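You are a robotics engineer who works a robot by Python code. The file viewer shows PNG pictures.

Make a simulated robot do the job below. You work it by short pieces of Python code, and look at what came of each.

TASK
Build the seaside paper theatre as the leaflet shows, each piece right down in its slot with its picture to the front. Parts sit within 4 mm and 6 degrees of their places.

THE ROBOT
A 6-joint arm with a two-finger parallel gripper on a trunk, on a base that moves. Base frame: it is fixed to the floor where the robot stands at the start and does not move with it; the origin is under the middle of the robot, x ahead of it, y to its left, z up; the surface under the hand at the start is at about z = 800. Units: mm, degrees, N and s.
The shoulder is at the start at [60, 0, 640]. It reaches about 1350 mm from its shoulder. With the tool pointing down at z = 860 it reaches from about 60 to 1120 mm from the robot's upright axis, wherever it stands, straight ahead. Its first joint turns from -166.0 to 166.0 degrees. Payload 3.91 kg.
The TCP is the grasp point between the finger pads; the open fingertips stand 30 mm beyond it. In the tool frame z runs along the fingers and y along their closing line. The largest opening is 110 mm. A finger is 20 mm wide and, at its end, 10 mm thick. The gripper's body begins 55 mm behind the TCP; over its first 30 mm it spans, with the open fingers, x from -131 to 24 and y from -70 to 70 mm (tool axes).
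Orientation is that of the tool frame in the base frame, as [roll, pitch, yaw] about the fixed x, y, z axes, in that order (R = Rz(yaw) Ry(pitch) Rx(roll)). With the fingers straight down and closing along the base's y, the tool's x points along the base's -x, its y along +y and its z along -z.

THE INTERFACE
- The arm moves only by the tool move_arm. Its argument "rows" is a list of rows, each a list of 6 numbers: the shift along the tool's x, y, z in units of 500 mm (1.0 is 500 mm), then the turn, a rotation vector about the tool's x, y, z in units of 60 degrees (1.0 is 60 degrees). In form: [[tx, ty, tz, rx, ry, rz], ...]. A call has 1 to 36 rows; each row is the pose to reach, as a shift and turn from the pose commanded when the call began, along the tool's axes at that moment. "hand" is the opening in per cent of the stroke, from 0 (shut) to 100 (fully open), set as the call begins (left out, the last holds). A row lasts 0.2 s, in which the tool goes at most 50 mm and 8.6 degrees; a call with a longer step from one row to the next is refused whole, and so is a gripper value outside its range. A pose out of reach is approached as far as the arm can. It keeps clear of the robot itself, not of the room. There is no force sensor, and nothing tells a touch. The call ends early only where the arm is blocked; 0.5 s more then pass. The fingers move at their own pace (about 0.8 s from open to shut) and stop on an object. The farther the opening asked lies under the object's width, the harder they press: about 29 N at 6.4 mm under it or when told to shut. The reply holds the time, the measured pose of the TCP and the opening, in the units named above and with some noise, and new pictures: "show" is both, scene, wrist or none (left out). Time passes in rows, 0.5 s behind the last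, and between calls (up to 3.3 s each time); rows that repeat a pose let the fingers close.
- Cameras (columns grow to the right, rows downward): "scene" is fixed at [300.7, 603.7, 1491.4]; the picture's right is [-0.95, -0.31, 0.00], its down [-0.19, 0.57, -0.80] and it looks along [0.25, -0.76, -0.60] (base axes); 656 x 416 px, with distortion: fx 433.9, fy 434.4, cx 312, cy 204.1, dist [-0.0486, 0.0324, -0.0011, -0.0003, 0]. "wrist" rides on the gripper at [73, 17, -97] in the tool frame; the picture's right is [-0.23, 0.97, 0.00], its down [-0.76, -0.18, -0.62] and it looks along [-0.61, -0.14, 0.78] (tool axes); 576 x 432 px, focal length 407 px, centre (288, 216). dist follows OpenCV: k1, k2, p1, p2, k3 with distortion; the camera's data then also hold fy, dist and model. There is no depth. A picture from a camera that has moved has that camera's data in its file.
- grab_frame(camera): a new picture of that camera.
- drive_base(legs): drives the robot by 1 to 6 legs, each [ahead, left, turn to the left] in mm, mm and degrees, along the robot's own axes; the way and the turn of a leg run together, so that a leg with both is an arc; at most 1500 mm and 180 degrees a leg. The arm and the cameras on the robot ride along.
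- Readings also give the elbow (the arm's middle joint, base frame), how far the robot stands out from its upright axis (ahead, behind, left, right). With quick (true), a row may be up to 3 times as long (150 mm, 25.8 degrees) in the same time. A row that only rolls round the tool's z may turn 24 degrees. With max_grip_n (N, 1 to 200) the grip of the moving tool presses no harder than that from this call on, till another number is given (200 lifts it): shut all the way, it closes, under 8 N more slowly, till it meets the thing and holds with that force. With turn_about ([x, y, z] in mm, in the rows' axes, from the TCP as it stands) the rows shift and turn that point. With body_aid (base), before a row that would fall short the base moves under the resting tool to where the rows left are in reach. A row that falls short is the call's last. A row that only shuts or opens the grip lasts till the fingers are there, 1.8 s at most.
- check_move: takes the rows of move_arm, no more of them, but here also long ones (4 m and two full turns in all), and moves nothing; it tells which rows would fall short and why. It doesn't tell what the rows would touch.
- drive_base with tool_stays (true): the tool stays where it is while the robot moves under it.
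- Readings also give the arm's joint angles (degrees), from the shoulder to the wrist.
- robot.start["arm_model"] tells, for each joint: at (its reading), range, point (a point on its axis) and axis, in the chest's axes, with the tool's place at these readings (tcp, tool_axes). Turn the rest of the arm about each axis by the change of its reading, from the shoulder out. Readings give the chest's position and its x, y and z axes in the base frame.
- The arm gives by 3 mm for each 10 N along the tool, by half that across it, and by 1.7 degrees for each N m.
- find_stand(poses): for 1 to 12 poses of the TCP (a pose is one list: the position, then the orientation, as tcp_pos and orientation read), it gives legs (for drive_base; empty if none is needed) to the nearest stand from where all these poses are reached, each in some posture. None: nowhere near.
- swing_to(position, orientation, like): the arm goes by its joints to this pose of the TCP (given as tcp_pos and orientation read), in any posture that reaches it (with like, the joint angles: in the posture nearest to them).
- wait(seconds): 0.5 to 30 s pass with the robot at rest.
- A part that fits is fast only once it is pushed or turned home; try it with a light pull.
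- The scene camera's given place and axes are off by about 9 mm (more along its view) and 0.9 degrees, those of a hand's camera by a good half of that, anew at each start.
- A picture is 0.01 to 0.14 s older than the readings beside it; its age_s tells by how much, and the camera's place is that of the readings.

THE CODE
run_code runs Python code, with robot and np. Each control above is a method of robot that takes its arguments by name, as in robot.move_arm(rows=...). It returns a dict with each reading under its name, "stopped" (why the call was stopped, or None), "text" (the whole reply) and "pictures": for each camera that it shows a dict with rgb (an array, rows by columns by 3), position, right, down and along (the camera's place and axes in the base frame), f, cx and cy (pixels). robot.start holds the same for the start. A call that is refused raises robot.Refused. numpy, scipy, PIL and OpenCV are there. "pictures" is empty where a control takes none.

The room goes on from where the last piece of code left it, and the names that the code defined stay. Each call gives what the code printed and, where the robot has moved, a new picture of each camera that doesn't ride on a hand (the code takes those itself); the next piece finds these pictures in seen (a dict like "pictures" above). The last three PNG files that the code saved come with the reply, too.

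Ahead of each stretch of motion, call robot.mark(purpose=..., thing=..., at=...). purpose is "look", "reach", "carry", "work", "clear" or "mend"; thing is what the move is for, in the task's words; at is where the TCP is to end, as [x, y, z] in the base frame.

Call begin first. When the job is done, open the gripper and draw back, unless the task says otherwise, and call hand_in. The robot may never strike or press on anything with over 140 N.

Request:
begin()

```text
The code runs in /workdir/runs/start0.
clock: 0.0
tcp_pos: [495.9, -329.5, 1110.3]
orientation: [180.0, 0.0, 180.0]
opening: 109.9
joint angles: [37.3, -4.5, 0.0, 90.8, 0.0, 93.6, -37.3]
elbow: [60.6, 1.3, 1238.5]
robot x, y, heading: [1.0, 1.2, 0.0]
stands out: [628.0, 305.0, 305.0, 400.0]
chest position: [61.0, -0.5, 639.1]
chest axes: [[1.0, 0.0, -0.0023], [0.0, 1.0, 0.001], [0.0023, -0.001, 1.0]]
at 0 s; pictures: scene
```

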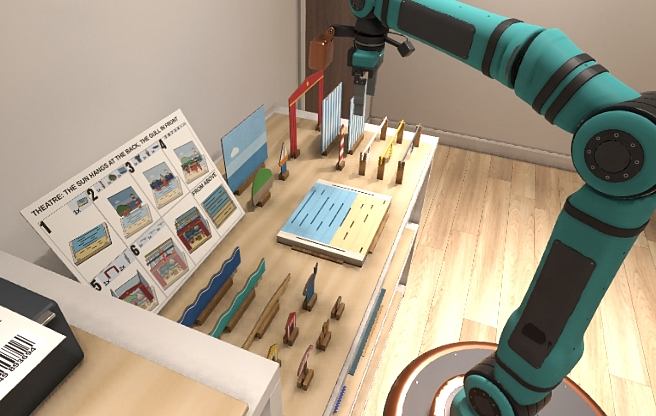

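```python
from PIL import Image
import cv2, json
print(robot.start.keys())
print({k:v for k,v in robot.start.items() if k not in ('pictures',)})
s=robot.grab_frame(camera='scene')
w=robot.grab_frame(camera='wrist')
print(s['text'])
ps=s['pictures']['scene']; pw=w['pictures']['wrist']
print({k:v for k,v in ps.items() if k!='rgb'})
print({k:v for k,v in pw.items() if k!='rgb'})
def save(img,name,sc=2,box=None):
    if box is not None:
        img=img[box[1]:box[3],box[0]:box[2]]
    im=cv2.resize(img,None,fx=sc,fy=sc,interpolation=cv2.INTER_CUBIC)
    Image.fromarray(im).save(name)
save(ps['rgb'],'s.png',2.5)
save(pw['rgb'],'w.png',2)
save(ps['rgb'],'l.png',5,(10,100,260,330))
```

```text
dict_keys(['stopped', 'text', 'clock', 'tcp_pos', 'orientation', 'opening', 'joint angles', 'elbow', 'robot x, y, heading', 'stands out', 'chest position', 'chest axes', 'pictures', 'arm_model'])
{'stopped': None, 'text': 'clock: 0.0\ntcp_pos: [495.9, -329.5, 1110.3]\norientation: [180.0, 0.0, 180.0]\nopening: 109.9\njoint angles: [37.3, -4.5, 0.0, 90.8, 0.0, 93.6, -37.3]\nelbow: [60.6, 1.3, 1238.5]\nrobot x, y, heading: [1.0, 1.2, 0.0]\nstands out: [628.0, 305.0, 305.0, 400.0]\nchest position: [61.0, -0.5, 639.1]\nchest axes: [[1.0, 0.0, -0.0023], [0.0, 1.0, 0.001], [0.0023, -0.001, 1.0]]', 'clock': 0.0, 'tcp_pos': [495.9, -329.5, 1110.3], 'orientation': [180.0, 0.0, 180.0], 'opening': 109.9, 'joint angles': [37.3, -4.5, 0.0, 90.8, 0.0, 93.6, -37.3], 'elbow': [60.6, 1.3, 1238.5], 'robot x, y, heading': [1.0, 1.2, 0.0], 'stands out': [628.0, 305.0, 305.0, 400.0], 'chest position': [61.0, -0.5, 639.1], 'chest axes': [[1.0, 0.0, -0.0023], [0.0, 1.0, 0.001], [0.0023, -0.001, 1.0]], 'arm_model': {'at': [37.25, -4.55, 0.0, 90.76, -0.01, 93.64, -37.27], 'range': [[-164.0, 164.0], [-84.0, 118.0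], [0.0, 0.0], [2.0, 147.0], [-164.0, 164.0], [-115.0, 115.0], [-172.0, 172.0]], 'point': [[-1.1, 0.5, -149.3], [-1.5, 0.6, 0.7], [-13.1, 9.4, 177.9], [-3.5, 1.8, 595.3], [133.0, -102.1, 653.4], [428.4, -326.8, 678.9], [428.7, -327.0, 608.9]], 'axis': [[0.0023, -0.001, -1.0], [0.6053, 0.796, 0.0006], [0.0, 0.0, 0.0], [0.6053, 0.796, 0.0006], [0.7941, -0.604, 0.0685], [0.6054, 0.796, 0.0004], [0.0043, -0.0027, -1.0]], 'slides': [False, False, False, False, False, False, False], 'tcp': [429.3, -327.3, 473.9], 'tool_axes': [[-1.0, -0.0002, -0.0043], [-0.0002, 1.0, -0.0027], [0.0043, -0.0027, -1.0]]}}
taken
{'position': array([ 300.7,  603.7, 1491.4]), 'right': array([-0.9499, -0.3125,  0.    ]), 'down': array([-0.189 ,  0.5745, -0.7964]), 'along': array([ 0.2489, -0.7565, -0.6047]), 'f': 433.9, 'cx': 312.0, 'cy': 204.1, 'fy': 434.4, 'dist': array([-0.0486,  0.0324, -0.0011, -0.0003,  0.    ]), 'model': 'radial', 'age_s': 0.033}
{'position': array([ 420.5, -313.7, 1207.9]), 'right': array([2.258e-01, 9.742e-01, 6.000e-04]), 'down': array([ 0.7618, -0.177 ,  0.6231]), 'along': array([ 0.6071, -0.1402, -0.7822]), 'f': 406.9, 'cx': 288.0, 'cy': 216.0, 'age_s': 0.044}
at 0 s; pictures: s.png, w.png, l.png
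```

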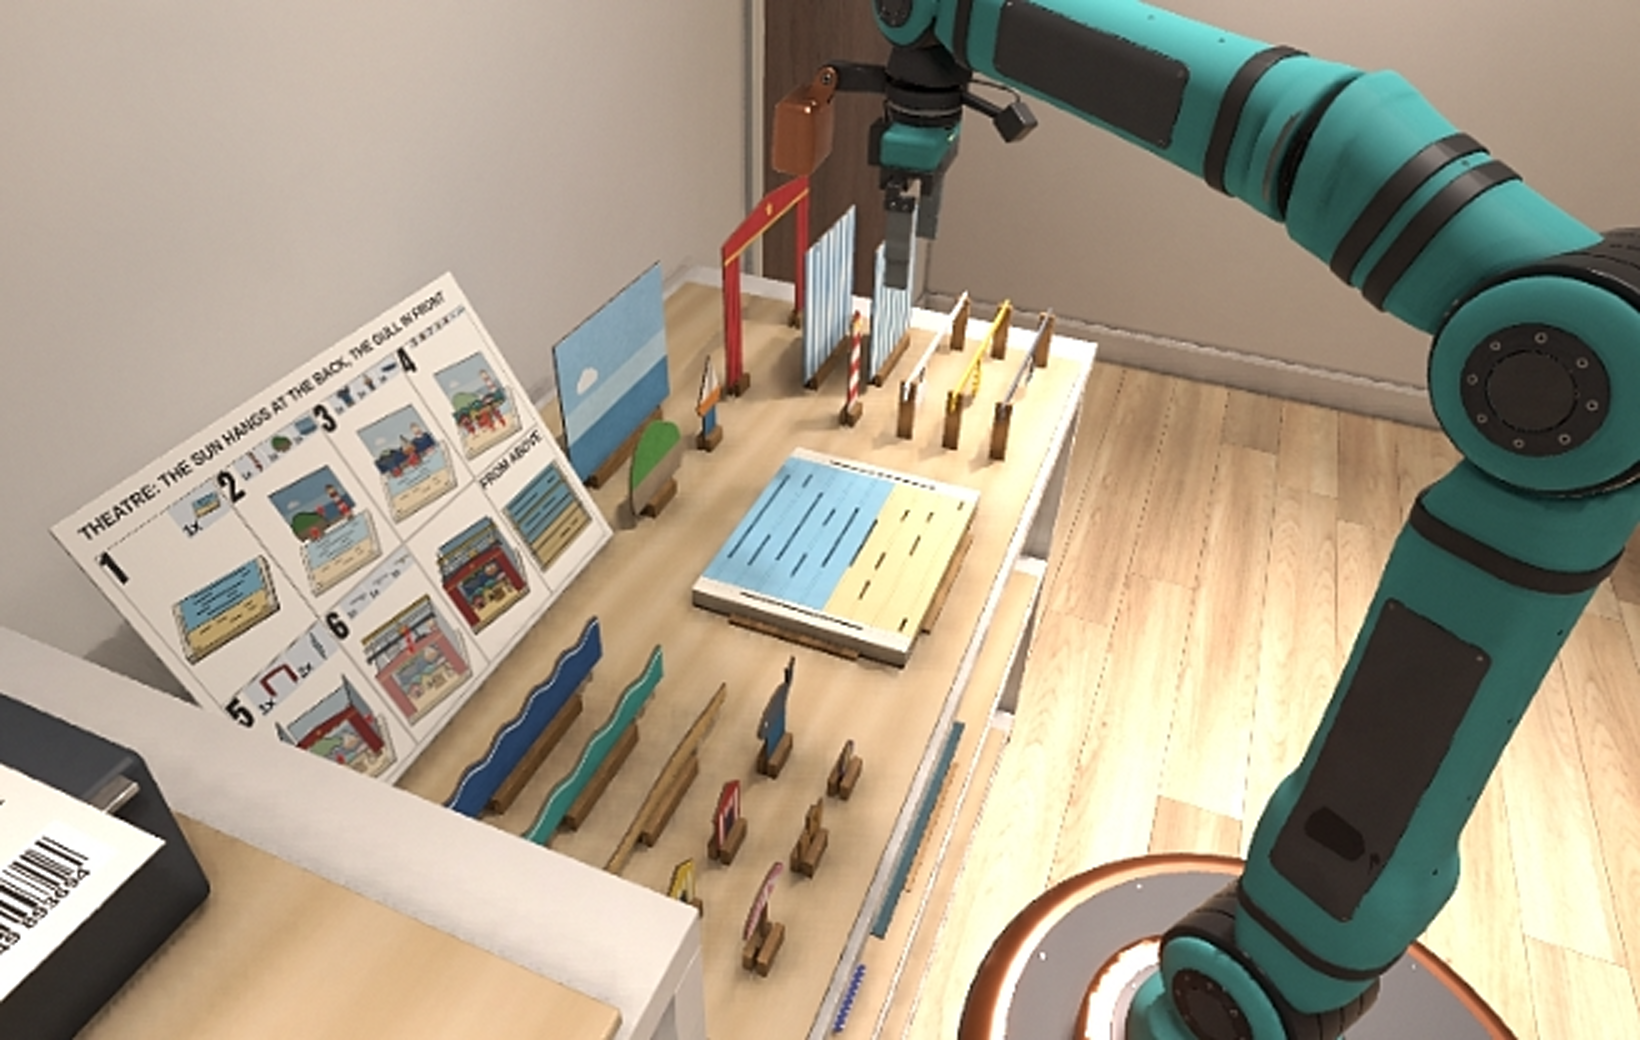

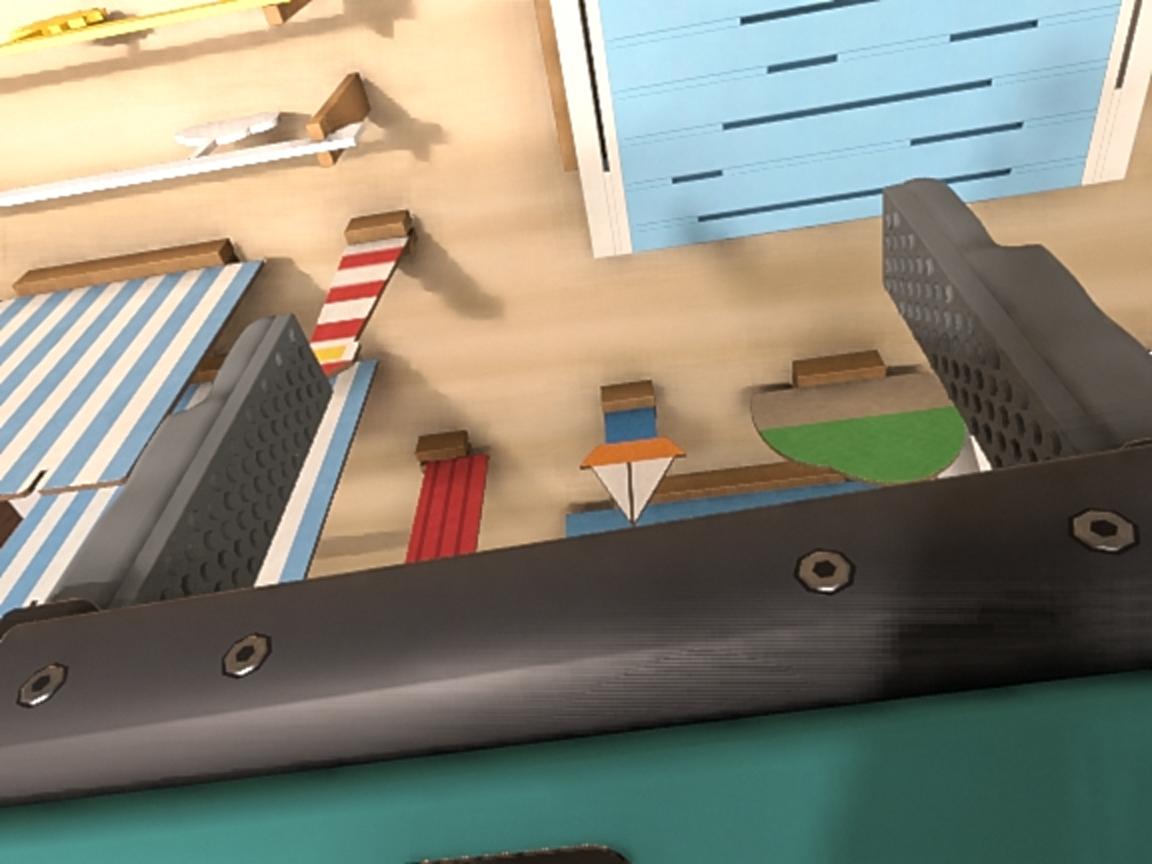

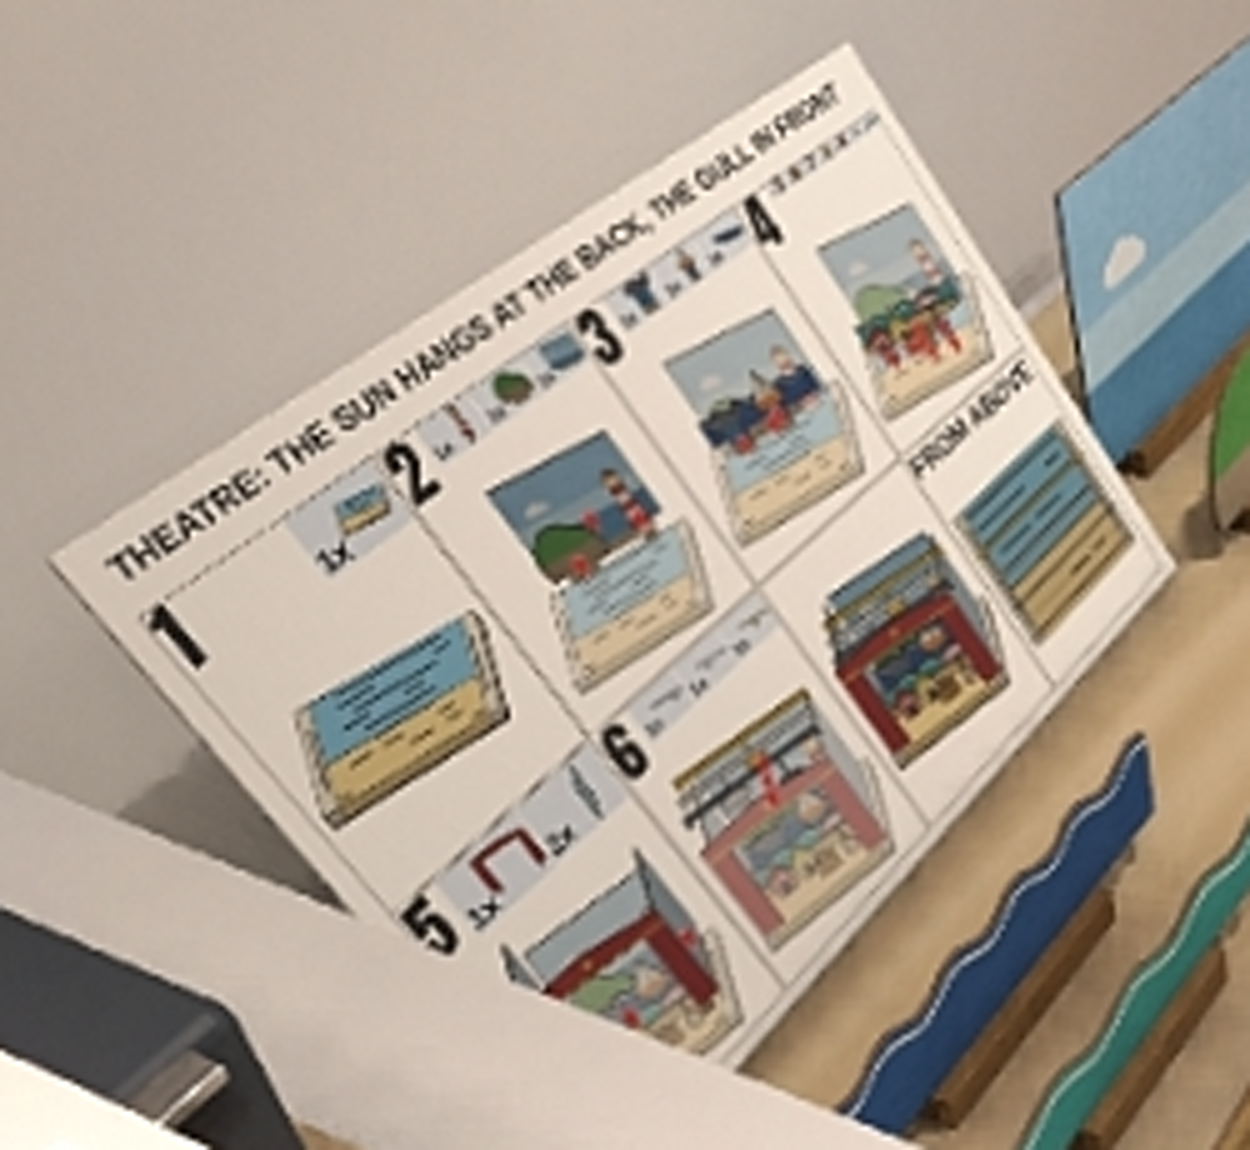

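```python
from scipy.spatial.transform import Rotation as Rot
def ray(p,u,v):
    if 'dist' in p and p.get('dist') is not None:
        K=np.array([[p['f'],0,p['cx']],[0,p.get('fy',p['f']),p['cy']],[0,0,1]])
        x,y=cv2.undistortPoints(np.array([[[u,v]]],float),K,np.array(p['dist'],float))[0,0]
    else:
        x,y=(u-p['cx'])/p['f'],(v-p['cy'])/p['f']
    d=np.array(p['right'])*x+np.array(p['down'])*y+np.array(p['along'])
    return np.array(p['position'],float),d/np.linalg.norm(d)
def onz(p,u,v,z):
    o,d=ray(p,u,v); return o+d*(z-o[2])/d[2]
def onx(p,u,v,x):
    o,d=ray(p,u,v); return o+d*(x-o[0])/d[0]
def proj(p,P):
    P=np.atleast_2d(np.array(P,float))-np.array(p['position'])
    X=np.stack([P@np.array(p['right']),P@np.array(p['down']),P@np.array(p['along'])],1)
    x=X[:,0]/X[:,2]; y=X[:,1]/X[:,2]
    if 'dist' in p:
        k1,k2,p1,p2,k3=p['dist']; r2=x*x+y*y; f=1+k1*r2+k2*r2**2+k3*r2**3
        x,y=x*f+2*p1*x*y+p2*(r2+2*x*x), y*f+p1*(r2+2*y*y)+2*p2*x*y
    return np.stack([p['f']*x+p['cx'],p.get('fy',p['f'])*y+p['cy']],1)
def tri(obs):
    A=np.zeros((3,3));b=np.zeros(3)
    for p,u,v in obs:
        o,d=ray(p,u,v); M=np.eye(3)-np.outer(d,d); A+=M; b+=M@o
    X=np.linalg.solve(A,b)
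    return X,[float(np.linalg.norm(np.cross(X-ray(p,u,v)[0],ray(p,u,v)[1]))) for p,u,v in obs]
def avg(cam,n=6):
    fr=[robot.grab_frame(camera=cam)['pictures'][cam] for i in range(n)]
    p=dict(fr[-1]); p['rgb']=np.mean([f['rgb'].astype(float) for f in fr],0).round().astype(np.uint8)
    for k in ('position','right','down','along'):
        p[k]=np.mean([f[k] for f in fr],0)
    p['pos_sd']=np.std([f['position'] for f in fr],0)
    return p
S0=avg('scene',10); W0=avg('wrist',8)
print(W0['pos_sd'])
np.set_printoptions(precision=1,suppress=True)
pts={'base BL':(694,587),'base FL':(903,650),'base FR':(980,490),'base BR':(797,450)}
for k,(u,v) in pts.items(): print(k,onz(S0,u/2.5,v/2.5,820))
print('BR wrist',onz(W0,595/2,258/2,820), 'BL',onz(W0,1122/2,180/2,820))
print(tri([(S0,797/2.5,450/2.5),(W0,595/2,258/2)]),tri([(S0,694/2.5,587/2.5),(W0,1122/2,180/2)]))
pts={'leaf BR':(612,535),'leaf Bmid':(410,775),'sky':(620,455),'hill':(655,505),'boat':(708,445),'light':(850,420),'arch L':(735,392),'arch R':(797,325),'wall1':(810,388),'wall2':(877,385),'gull':(905,437),'sun':(950,447),'cloud':(997,460),'wave1':(530,775),'wave2':(600,790),'dune':(670,810),'whale':(775,768),'hut':(727,855),'a':(845,788),'b':(808,865),'c':(762,965),'tabFR':(1095,345),'tabBR':(690,270)}
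for k,(u,v) in pts.items(): print(k,onz(S0,u/2.5,v/2.5,800))
save(S0['rgb'],'s1.png',6,(200,60,450,240))
save(S0['rgb'],'s2.png',6,(160,220,400,416))
```

```text
[0.00000000e+00 0.00000000e+00 2.27373675e-13]
base BL [616.5 -98.2 820. ]
base FL [411.4 -77.7 820. ]
base FR [ 388.3 -335.3  820. ]
base BR [ 593.6 -346.5  820. ]
BR wrist [ 611.  -347.4  820. ] BL [628.5 -87.6 820. ]
(array([ 600.5, -346.5,  823.6]), [7.8123571135459535, 7.812357113545995]) (array([618.7, -93.1, 827.4]), [5.163612477374143, 5.163612477373991])
leaf BR [ 735.7 -167.7  800. ]
leaf Bmid [757.5 165.2 800. ]
sky [ 789.4 -302.7  800. ]
hill [ 714.2 -228.5  800. ]
boat [ 702.1 -352.7  800. ]
light [ 561.7 -454.8  800. ]
arch L [ 713.  -472.3  800. ]
arch R [ 693.4 -664.1  800. ]
wall1 [ 628.1 -510.3  800. ]
wall2 [ 551.1 -543.4  800. ]
gull [ 491.6 -439.5  800. ]
sun [ 438.  -435.4  800. ]
cloud [ 382.6 -426.1  800. ]
wave1 [666.  134.3 800. ]
wave2 [606.2 130.  800. ]
dune [546.3 130.3 800. ]
whale [482.   65.6 800. ]
hut [490.  154.8 800. ]
a [423.1  67.3 800. ]
b [430.1 144.2 800. ]
c [436.5 230.1 800. ]
tabFR [ 301.5 -735.3  800. ]
tabBR [ 897.7 -781.4  800. ]
at 0 s; pictures: s1.png, s2.png
```

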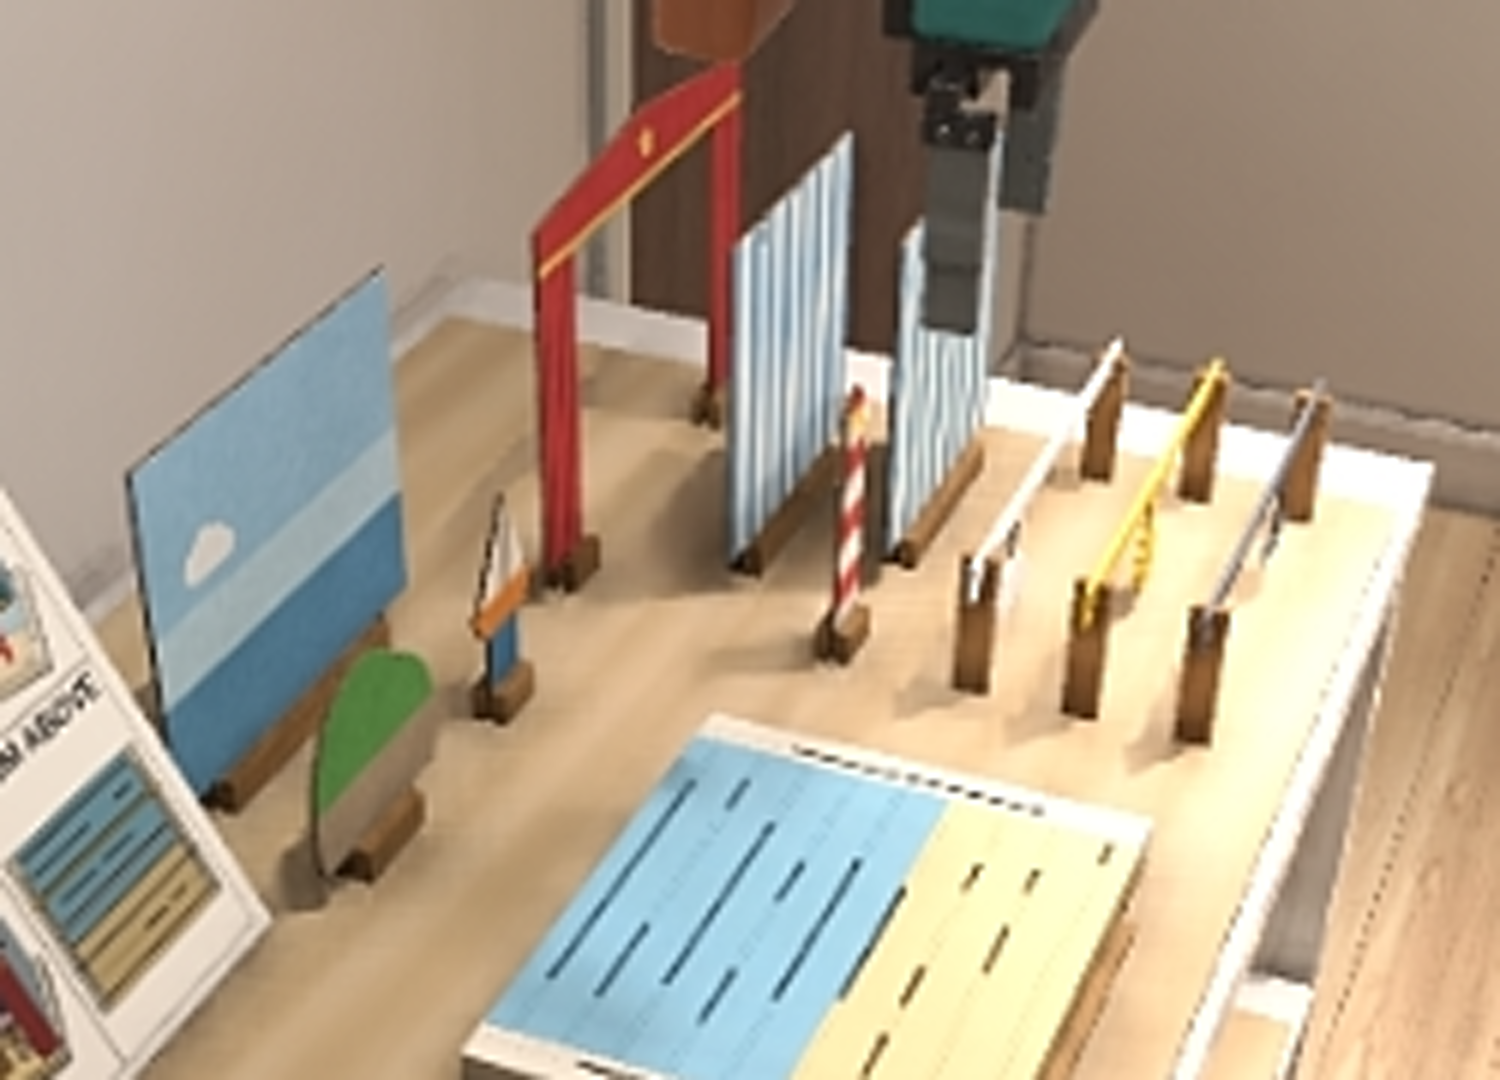

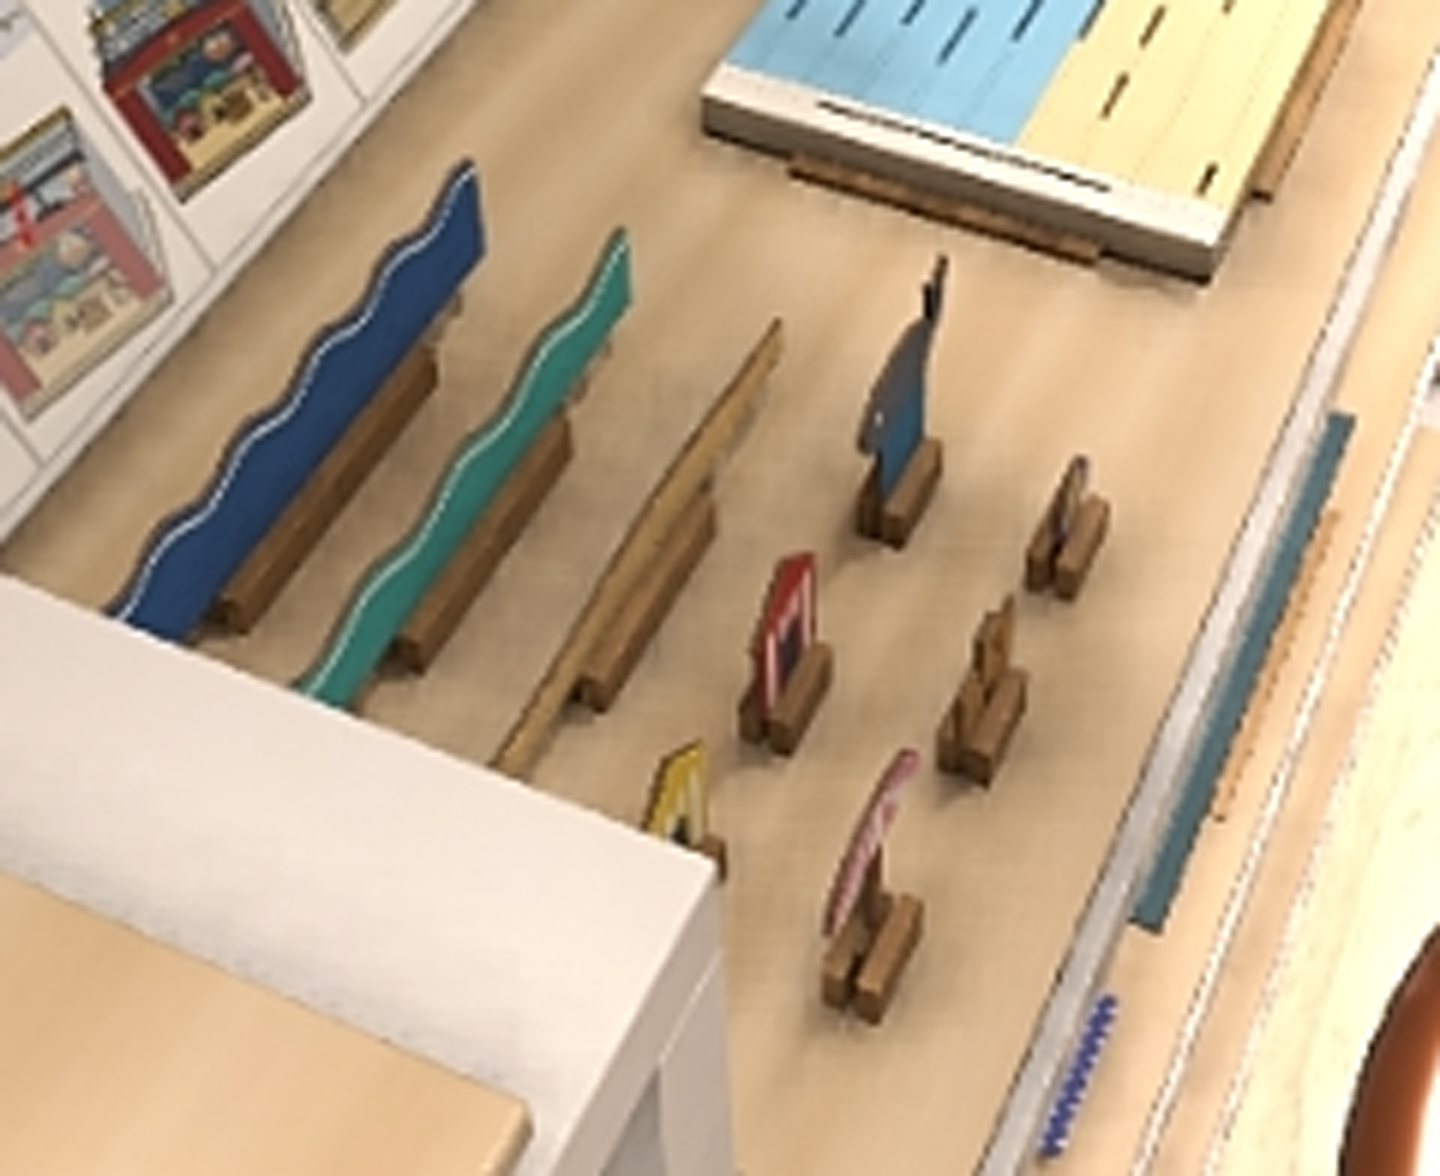

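```python
def onplane(p,u,v,P0,n):
    o,d=ray(p,u,v); n=np.array(n,float); return o+d*((np.array(P0)-o)@n)/(d@n)
th=np.radians(-4.5); ex=np.array([np.cos(th),np.sin(th),0]); ey=np.array([-np.sin(th),np.cos(th),0]); ez=np.array([0,0,1.])
BR=onz(S0,612/2.5,535/2.5,803)
TR=onplane(S0,450/2.5,272/2.5,BR,ey); print(BR,TR)
n=np.cross(ey,TR-BR); n/=np.linalg.norm(n); print(n*100)
print('TL',onplane(S0,50/2.5,527/2.5,BR,n))
for k,(b,ts) in {'sky':((585,488),[(553,345),(660,262),(668,392)]),'arch':((727,395),[(723,247),(770,195),(807,177)]),'wall1':((806,385),[(805,252),(853,207)]),'light':((845,420),[(857,312)]),'boat':((701,447),[(708,357)]),'hill':((645,515),[(660,420)])}.items():
    B=onz(S0,b[0]/2.5,b[1]/2.5,800); print(k,B,[onplane(S0,u/2.5,v/2.5,B,ex) for u,v in ts])
for z in (900,1000,1100,1200): print(z,onz(S0,697/2.5,910/2.5,z),onz(S0,0,630/2.5,z))
save(S0['rgb'],'s1.png',8,(290,0,430,130))
```

```text
[ 733.8 -164.3  803. ] [ 875.6 -175.5 1066.8]
[ 87.7  -6.9 -47.5]
TL [ 910.4  240.1 1070.6]
sky [ 798.6 -233.   800. ] [array([ 800.3, -211.7,  985.2]), array([ 783. , -431.8,  979.1]), array([ 783.2, -429. ,  811.6])]
arch [ 719.9 -462.6  800. ] [array([ 719.7, -465.2,  991.7]), array([ 709.2, -599.2, 1004.4]), array([ 699.6, -721.3,  985.3])]
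wall1 [ 635.  -515.7  800. ] [array([ 635.7, -505.7,  980.2]), array([ 622.9, -668.6,  974. ])]
light [ 567.3 -453.   800. ] [array([ 565.3, -479.2,  928.8])]
boat [ 708.3 -346.4  800. ] [array([ 706.1, -374. ,  902.2])]
hill [ 717.2 -209.2  800. ] [array([ 713.5, -255.6,  890.2])]
900 [466.3 262.4 900. ] [1085.9  209.2  900. ]
1000 [ 438.3  320.1 1000. ] [ 953.1  275.9 1000. ]
1100 [ 410.3  377.9 1100. ] [ 820.4  342.6 1100. ]
1200 [ 382.3  435.6 1200. ] [ 687.6  409.3 1200. ]
at 0 s; pictures: s1.png
```

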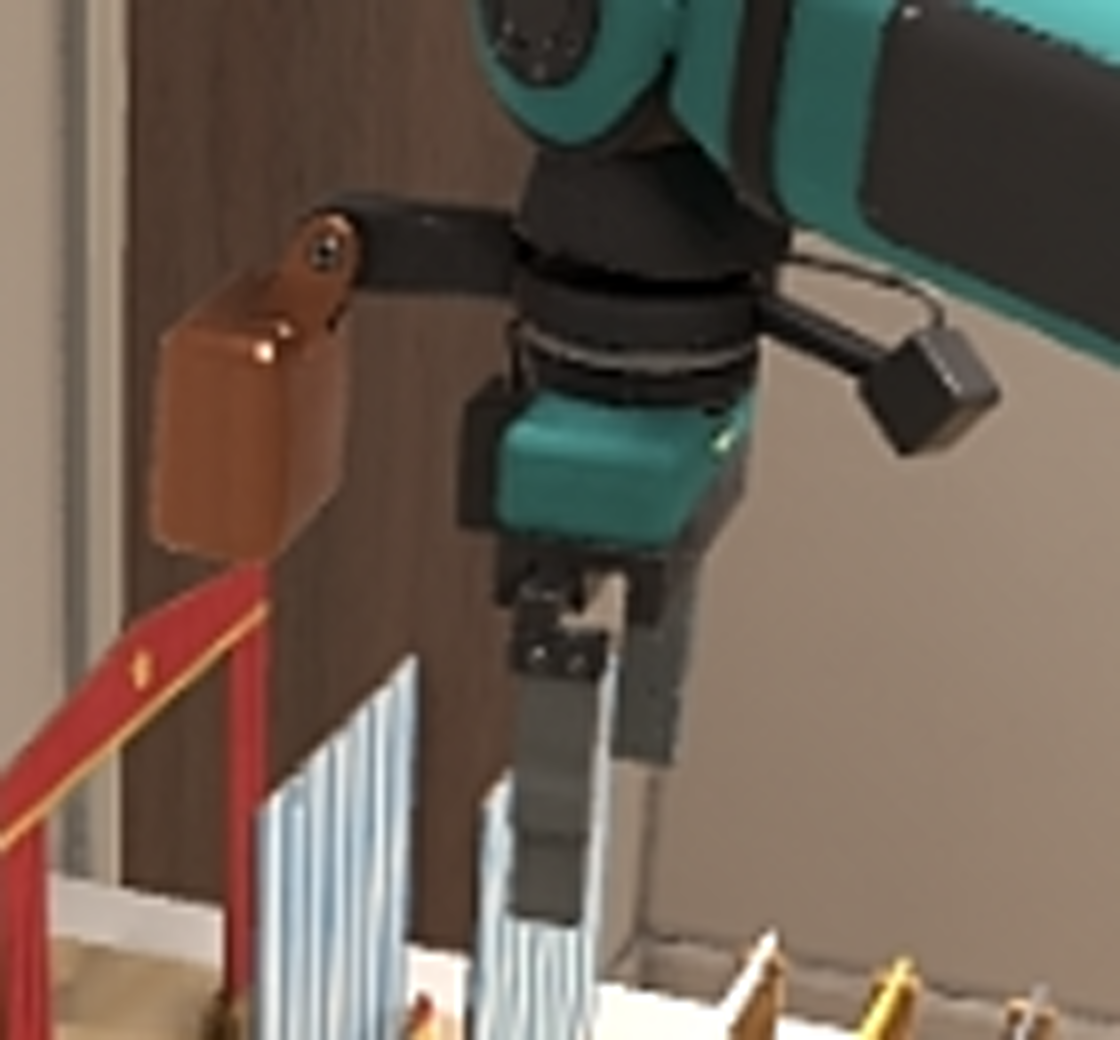

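```python
from scipy.spatial.transform import Slerp
def RPY(o): return Rot.from_euler('xyz',o,degrees=True).as_matrix()
def toRPY(R): return Rot.from_matrix(R).as_euler('xyz',degrees=True)
def Rz(a): return Rot.from_euler('z',a,degrees=True).as_matrix()
def Ry(a): return Rot.from_euler('y',a,degrees=True).as_matrix()
def Rx(a): return Rot.from_euler('x',a,degrees=True).as_matrix()
R0=RPY([180,0,180])
ST={'p':np.array(robot.start['tcp_pos'],float),'R':R0.copy()}
LOG=[]; PICS={}
def plan(wps,v=40.,w=7.,blend=25.,ease=True):
    # wps: list of (p,R[,speed]); returns list of poses at row times
    P=[ST['p']]+[np.array(x[0],float) for x in wps]; Rs=[ST['R']]+[x[1] for x in wps]
    vs=[(x[2] if len(x)>2 else v) for x in wps]
    T=[0.]
    for i in range(len(wps)):
        d=np.linalg.norm(P[i+1]-P[i]); a=np.degrees(Rot.from_matrix(Rs[i].T@Rs[i+1]).magnitude())
        T.append(T[-1]+max(d/vs[i],a/w,1e-3))
    T=np.array(T); P=np.array(P); sl=Slerp(T,Rot.from_matrix(np.array(Rs)))
    tot=T[-1]
    ta=min(1.5,tot) if ease else 0   # ramp length in rows
    n=max(1,int(np.ceil(tot+ta)))
    tt=np.linspace(0,n,2001); 
    vv=np.minimum(1,np.minimum(tt,n-tt)/max(ta,1e-6)) if ease else np.ones_like(tt)
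    ss=np.concatenate([[0],np.cumsum((vv[1:]+vv[:-1])/2)]); ss*=tot/ss[-1]
    s=np.clip(np.interp(np.arange(1,n+1),tt,ss),0,tot)
    return [(np.array([np.interp(x,T,P[:,k]) for k in range(3)]),sl(x).as_matrix()) for x in s]
def torows(poses):
    return [[*(ST['R'].T@(p-ST['p'])/500).tolist(),*(np.degrees(Rot.from_matrix(ST['R'].T@R).as_rotvec())/60).tolist()] for p,R in poses]
def send(poses,hand=None,**kw):
    r=None
    for i in range(0,len(poses),36):
        ch=poses[i:i+36]; a=dict(rows=torows(ch),**kw)
        if hand is not None: a['hand']=float(hand)
        r=robot.move_arm(**a)
        ST['p'],ST['R']=ch[-1][0].copy(),ch[-1][1].copy(); ST['r']=r
        LOG.append((ST['p'].copy(),ST['R'].copy(),{k:v for k,v in r.items() if k!='pictures'}))
        e=np.array(r['tcp_pos'])-ST['p']; er=np.degrees(Rot.from_matrix(RPY(r['orientation'])@ST['R'].T).as_rotvec())
        print('t',r['clock'],'cmd',ST['p'],'err',e,'rot',np.round(er,2).tolist(),'open',r['opening'],'J',r['joint angles'],'stop',r['stopped'])
        if r['stopped']: print(r['text']); raise RuntimeError('stopped')
    return r
def go(wps,hand=None,v=40.,w=7.,hold=0,**kw):
    poses=plan(wps,v,w); poses+= [poses[-1]]*hold
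    return send(poses,hand,**kw)
def snap(name,n=4,sc=2,show=True):
    p=avg('wrist',n); p['cmd_p']=ST['p'].copy(); p['cmd_R']=ST['R'].copy(); p['read']=ST.get('r',robot.start)
    PICS[name]=p
    if show: save(p['rgb'],name+'.png',sc)
    return p
W0['cmd_p']=ST['p'].copy(); W0['cmd_R']=R0.copy(); W0['read']=robot.start; PICS['w0']=W0
robot.mark(purpose='look',thing='leaflet',at=[690,0,1040])
go([([410,-205,1090],Rz(8)@R0)])
p=snap('w1')
print(p['position'],ST['R'].T@(p['position']-ST['p']))
```

```text
t 2.5 cmd [ 410. -205. 1090.] err [-2.   0.5  1. ] rot [-0.17, -0.23, -0.0] open 109.9 J [30.5, -18.3, 0.0, 104.7, 0.0, 93.2, -38.4] stop None
[ 333.  -197.3 1189.6] [ 75.2  18.3 -99.6]
at 2 s; pictures: scene, w1.png
```

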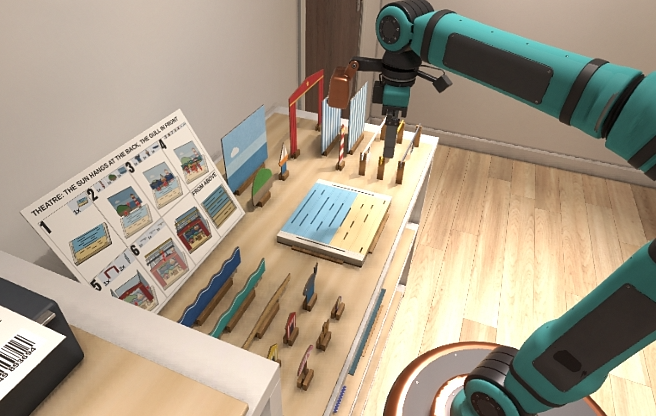

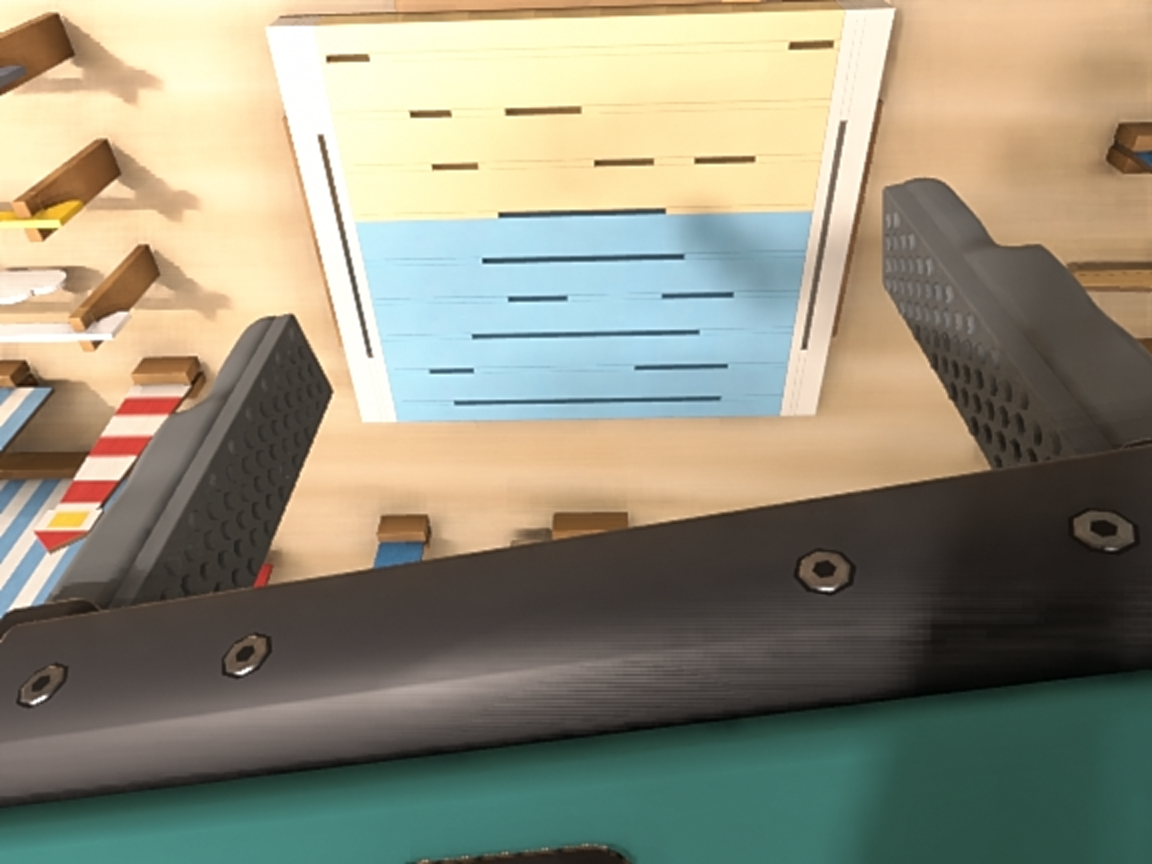

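```python
go([([395,140,1020],Rz(-4)@Ry(-12)@Rz(10)@R0)])
p=snap('w2',sc=2.5)
print(p['position'],ST['R'].T@(p['position']-ST['p']))
```

```text
t 5.3 cmd [ 395.  140. 1020.] err [-3.3 -0.5 -0.2] rot [-0.1, 0.11, 0.16] open 109.9 J [-26.4, -26.8, 0.0, 118.4, -6.2, 78.1, 20.9] stop None
[ 298.9  150.2 1099.8] [ 76.1  16.9 -98.1]
at 5 s; pictures: scene, w2.png
```

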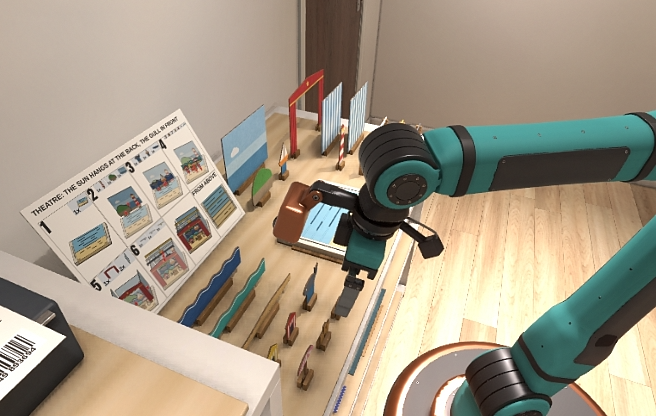

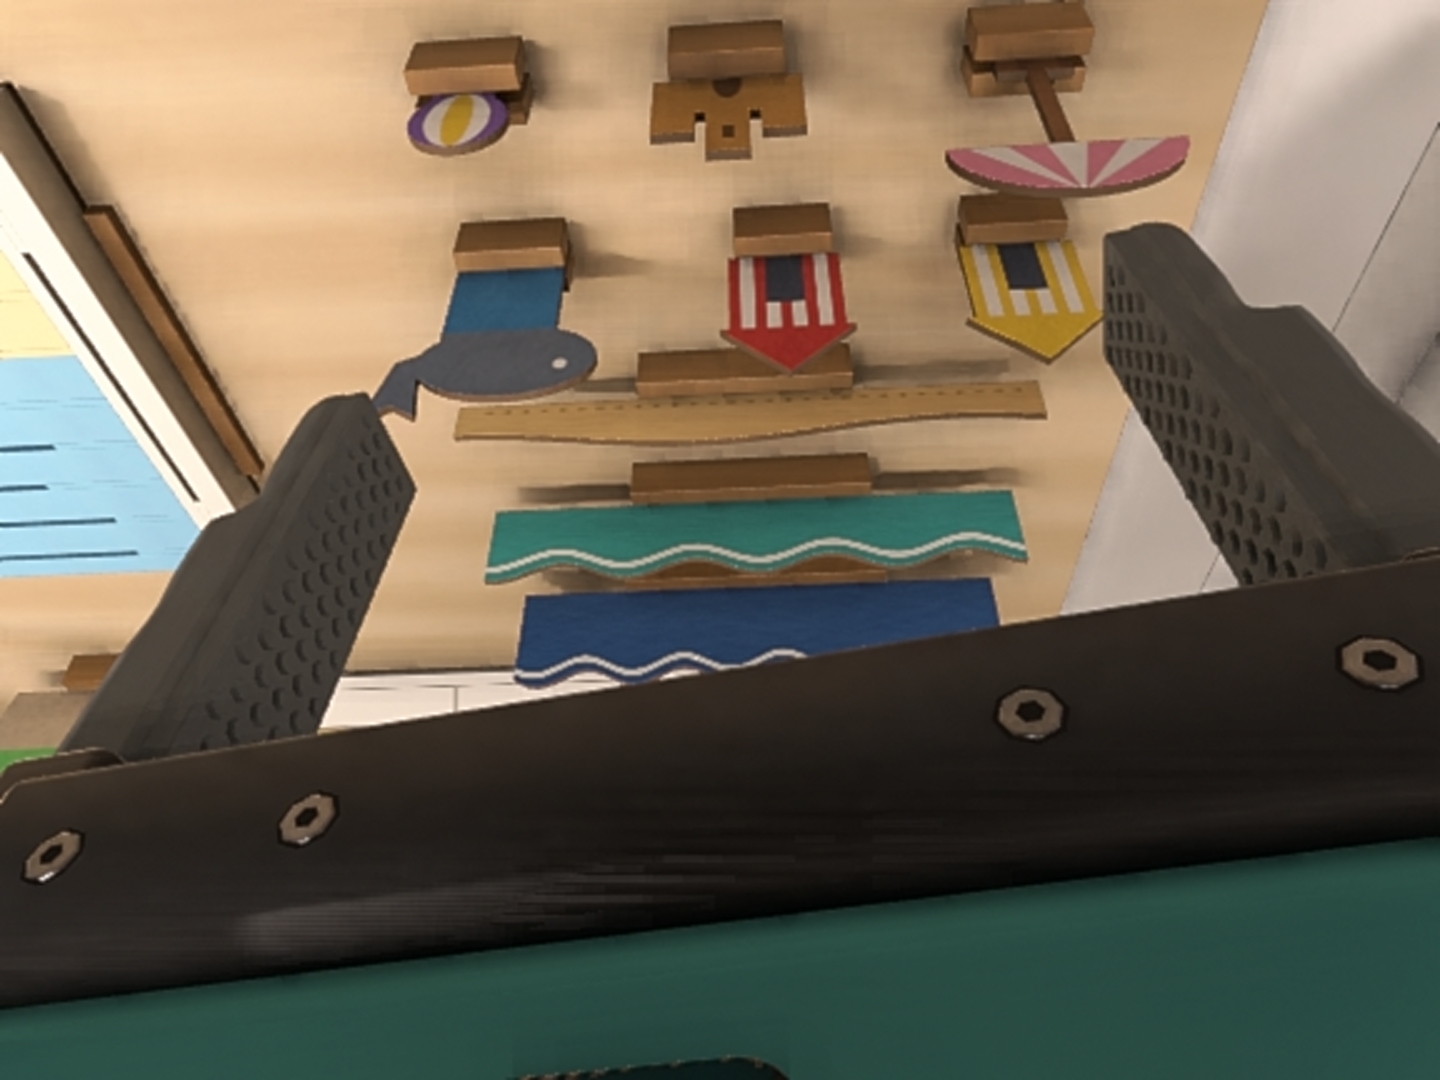

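```python
# nominal camera in tool frame
Rc_nom=R0.T@np.stack([W0['right'],W0['down'],W0['along']],1); tc_nom=np.array([73,17,-97.])
def lookpose(target,dirv,dist,uv,rightv):
    d=np.array(dirv,float); d/=np.linalg.norm(d)
    c=np.array([(uv[0]-288)/407,(uv[1]-216)/407,1]); c/=np.linalg.norm(c)
    Rw=Rot.align_vectors([d,np.array(rightv,float)],[c,[1,0,0]],weights=[1e4,1])[0].as_matrix()
    R=Rw@Rc_nom.T
    return np.array(target)-d*dist-R@tc_nom,R
up=(TR-BR)/np.linalg.norm(TR-BR)
tg=BR+130*ey+150*up
el=np.radians(36)
p_,R_=lookpose(tg,ex*np.cos(el)-ez*np.sin(el),290,(305,135),ey)
print(p_,toRPY(R_),p_+R_@np.array([-131,0,-55]),p_+R_@np.array([0,0,30]))
print(robot.check_move(rows=torows([(p_,R_)]))['text'])
robot.mark(purpose='look',thing='leaflet',at=p_.tolist())
go([(p_,R_)])
p=snap('w3',n=8,show=False)
save(p['rgb'][::-1,::-1][110:],'w3.png',3)
print(p['position'],ST['R'].T@(p['position']-ST['p']))
```

```text
[ 690.8  -35.6 1052.6] [-172.    25.6 -171.2] [ 783.1  -13.6 1158.4] [ 704.1  -37.8 1025.8]
every row is in reach
t 8.1 cmd [ 690.8  -35.6 1052.6] err [-2.8  2.7 -0.6] rot [-0.02, 0.13, 0.11] open 109.9 J [2.0, -5.8, 0.0, 100.3, -3.9, 58.9, -7.8] stop None
[ 579.   -20.1 1106.5] [ 74.1  18.8 -99. ]
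at 8 s; pictures: scene, w3.png
```

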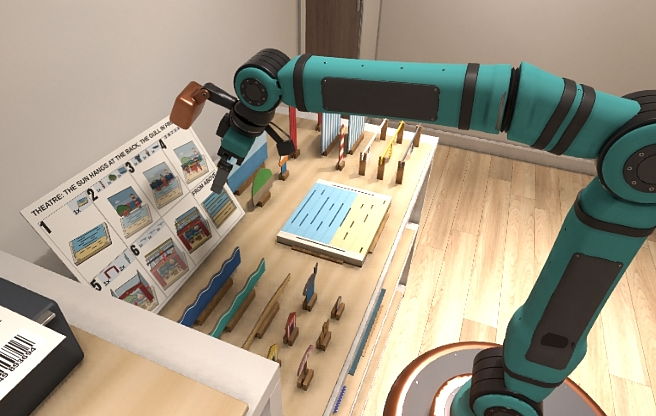

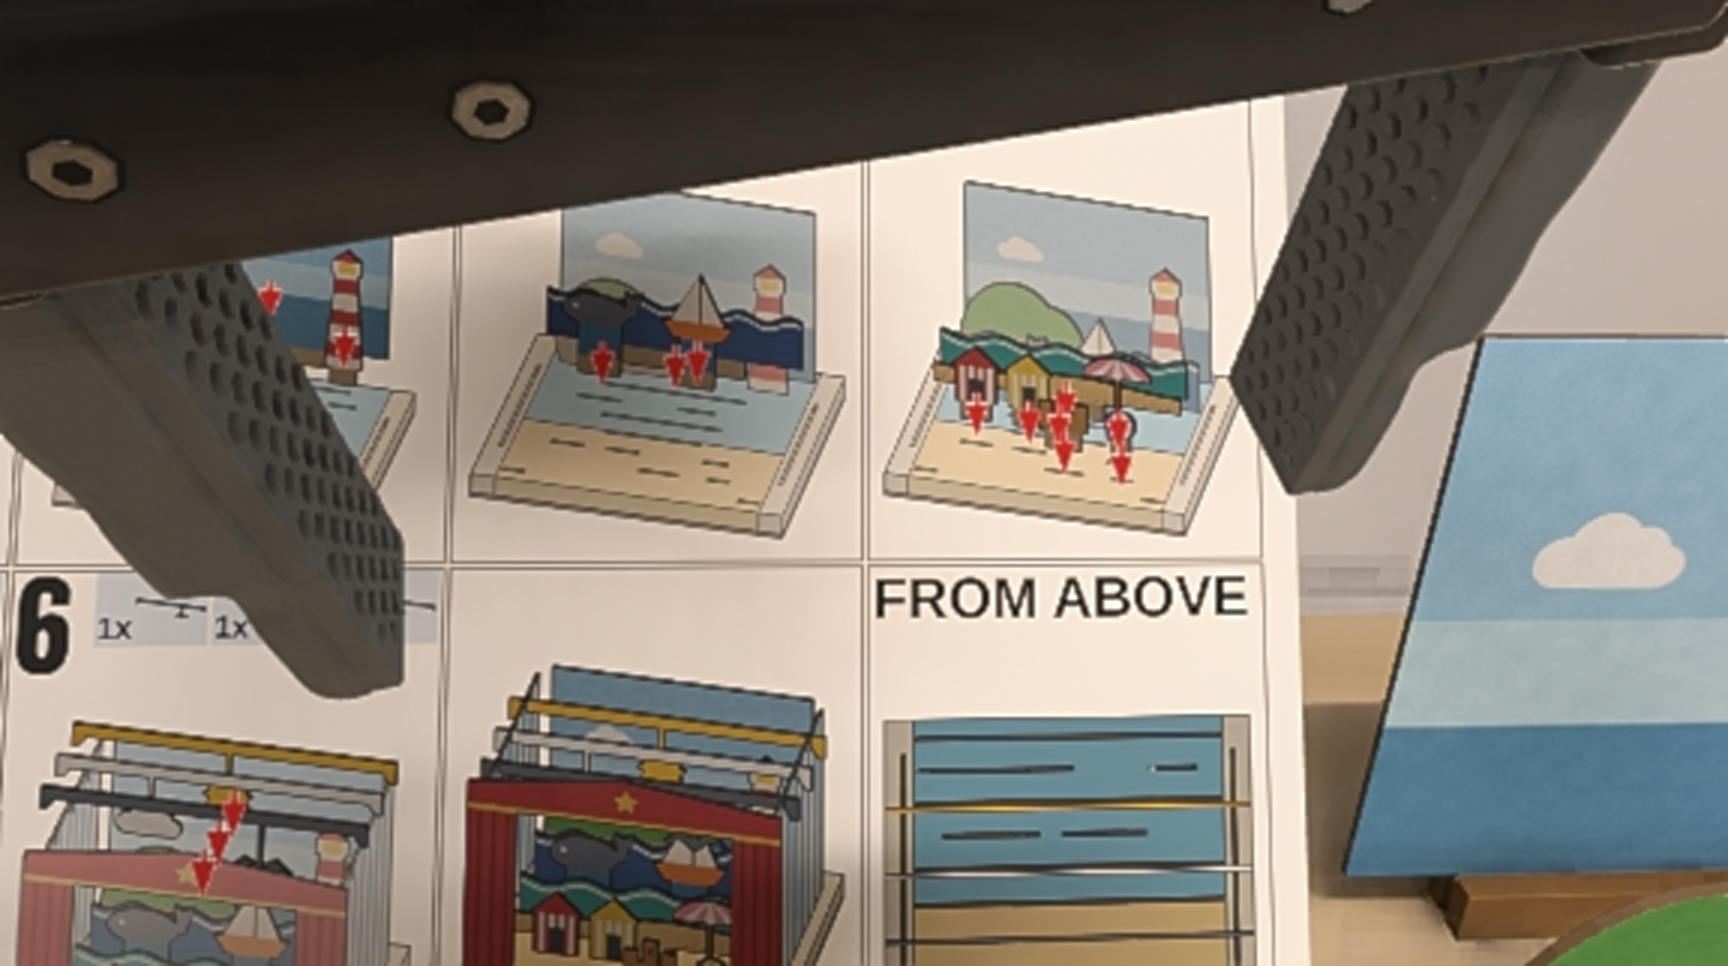

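```python
im=PICS['w3']['rgb'][::-1,::-1]
def savel(img,name,sc,box):
    img=img[box[1]:box[3],box[0]:box[2]]
    Image.fromarray(np.ascontiguousarray(img)).resize((int(img.shape[1]*sc),int(img.shape[0]*sc)),Image.LANCZOS).save(name)
savel(im,'a.png',6,(150,160,425,300))
savel(im,'b.png',6,(0,295,290,432))
savel(S0['rgb'],'c.png',12,(80,190,225,320))
```

```text
at 8 s; pictures: a.png, b.png, c.png
```

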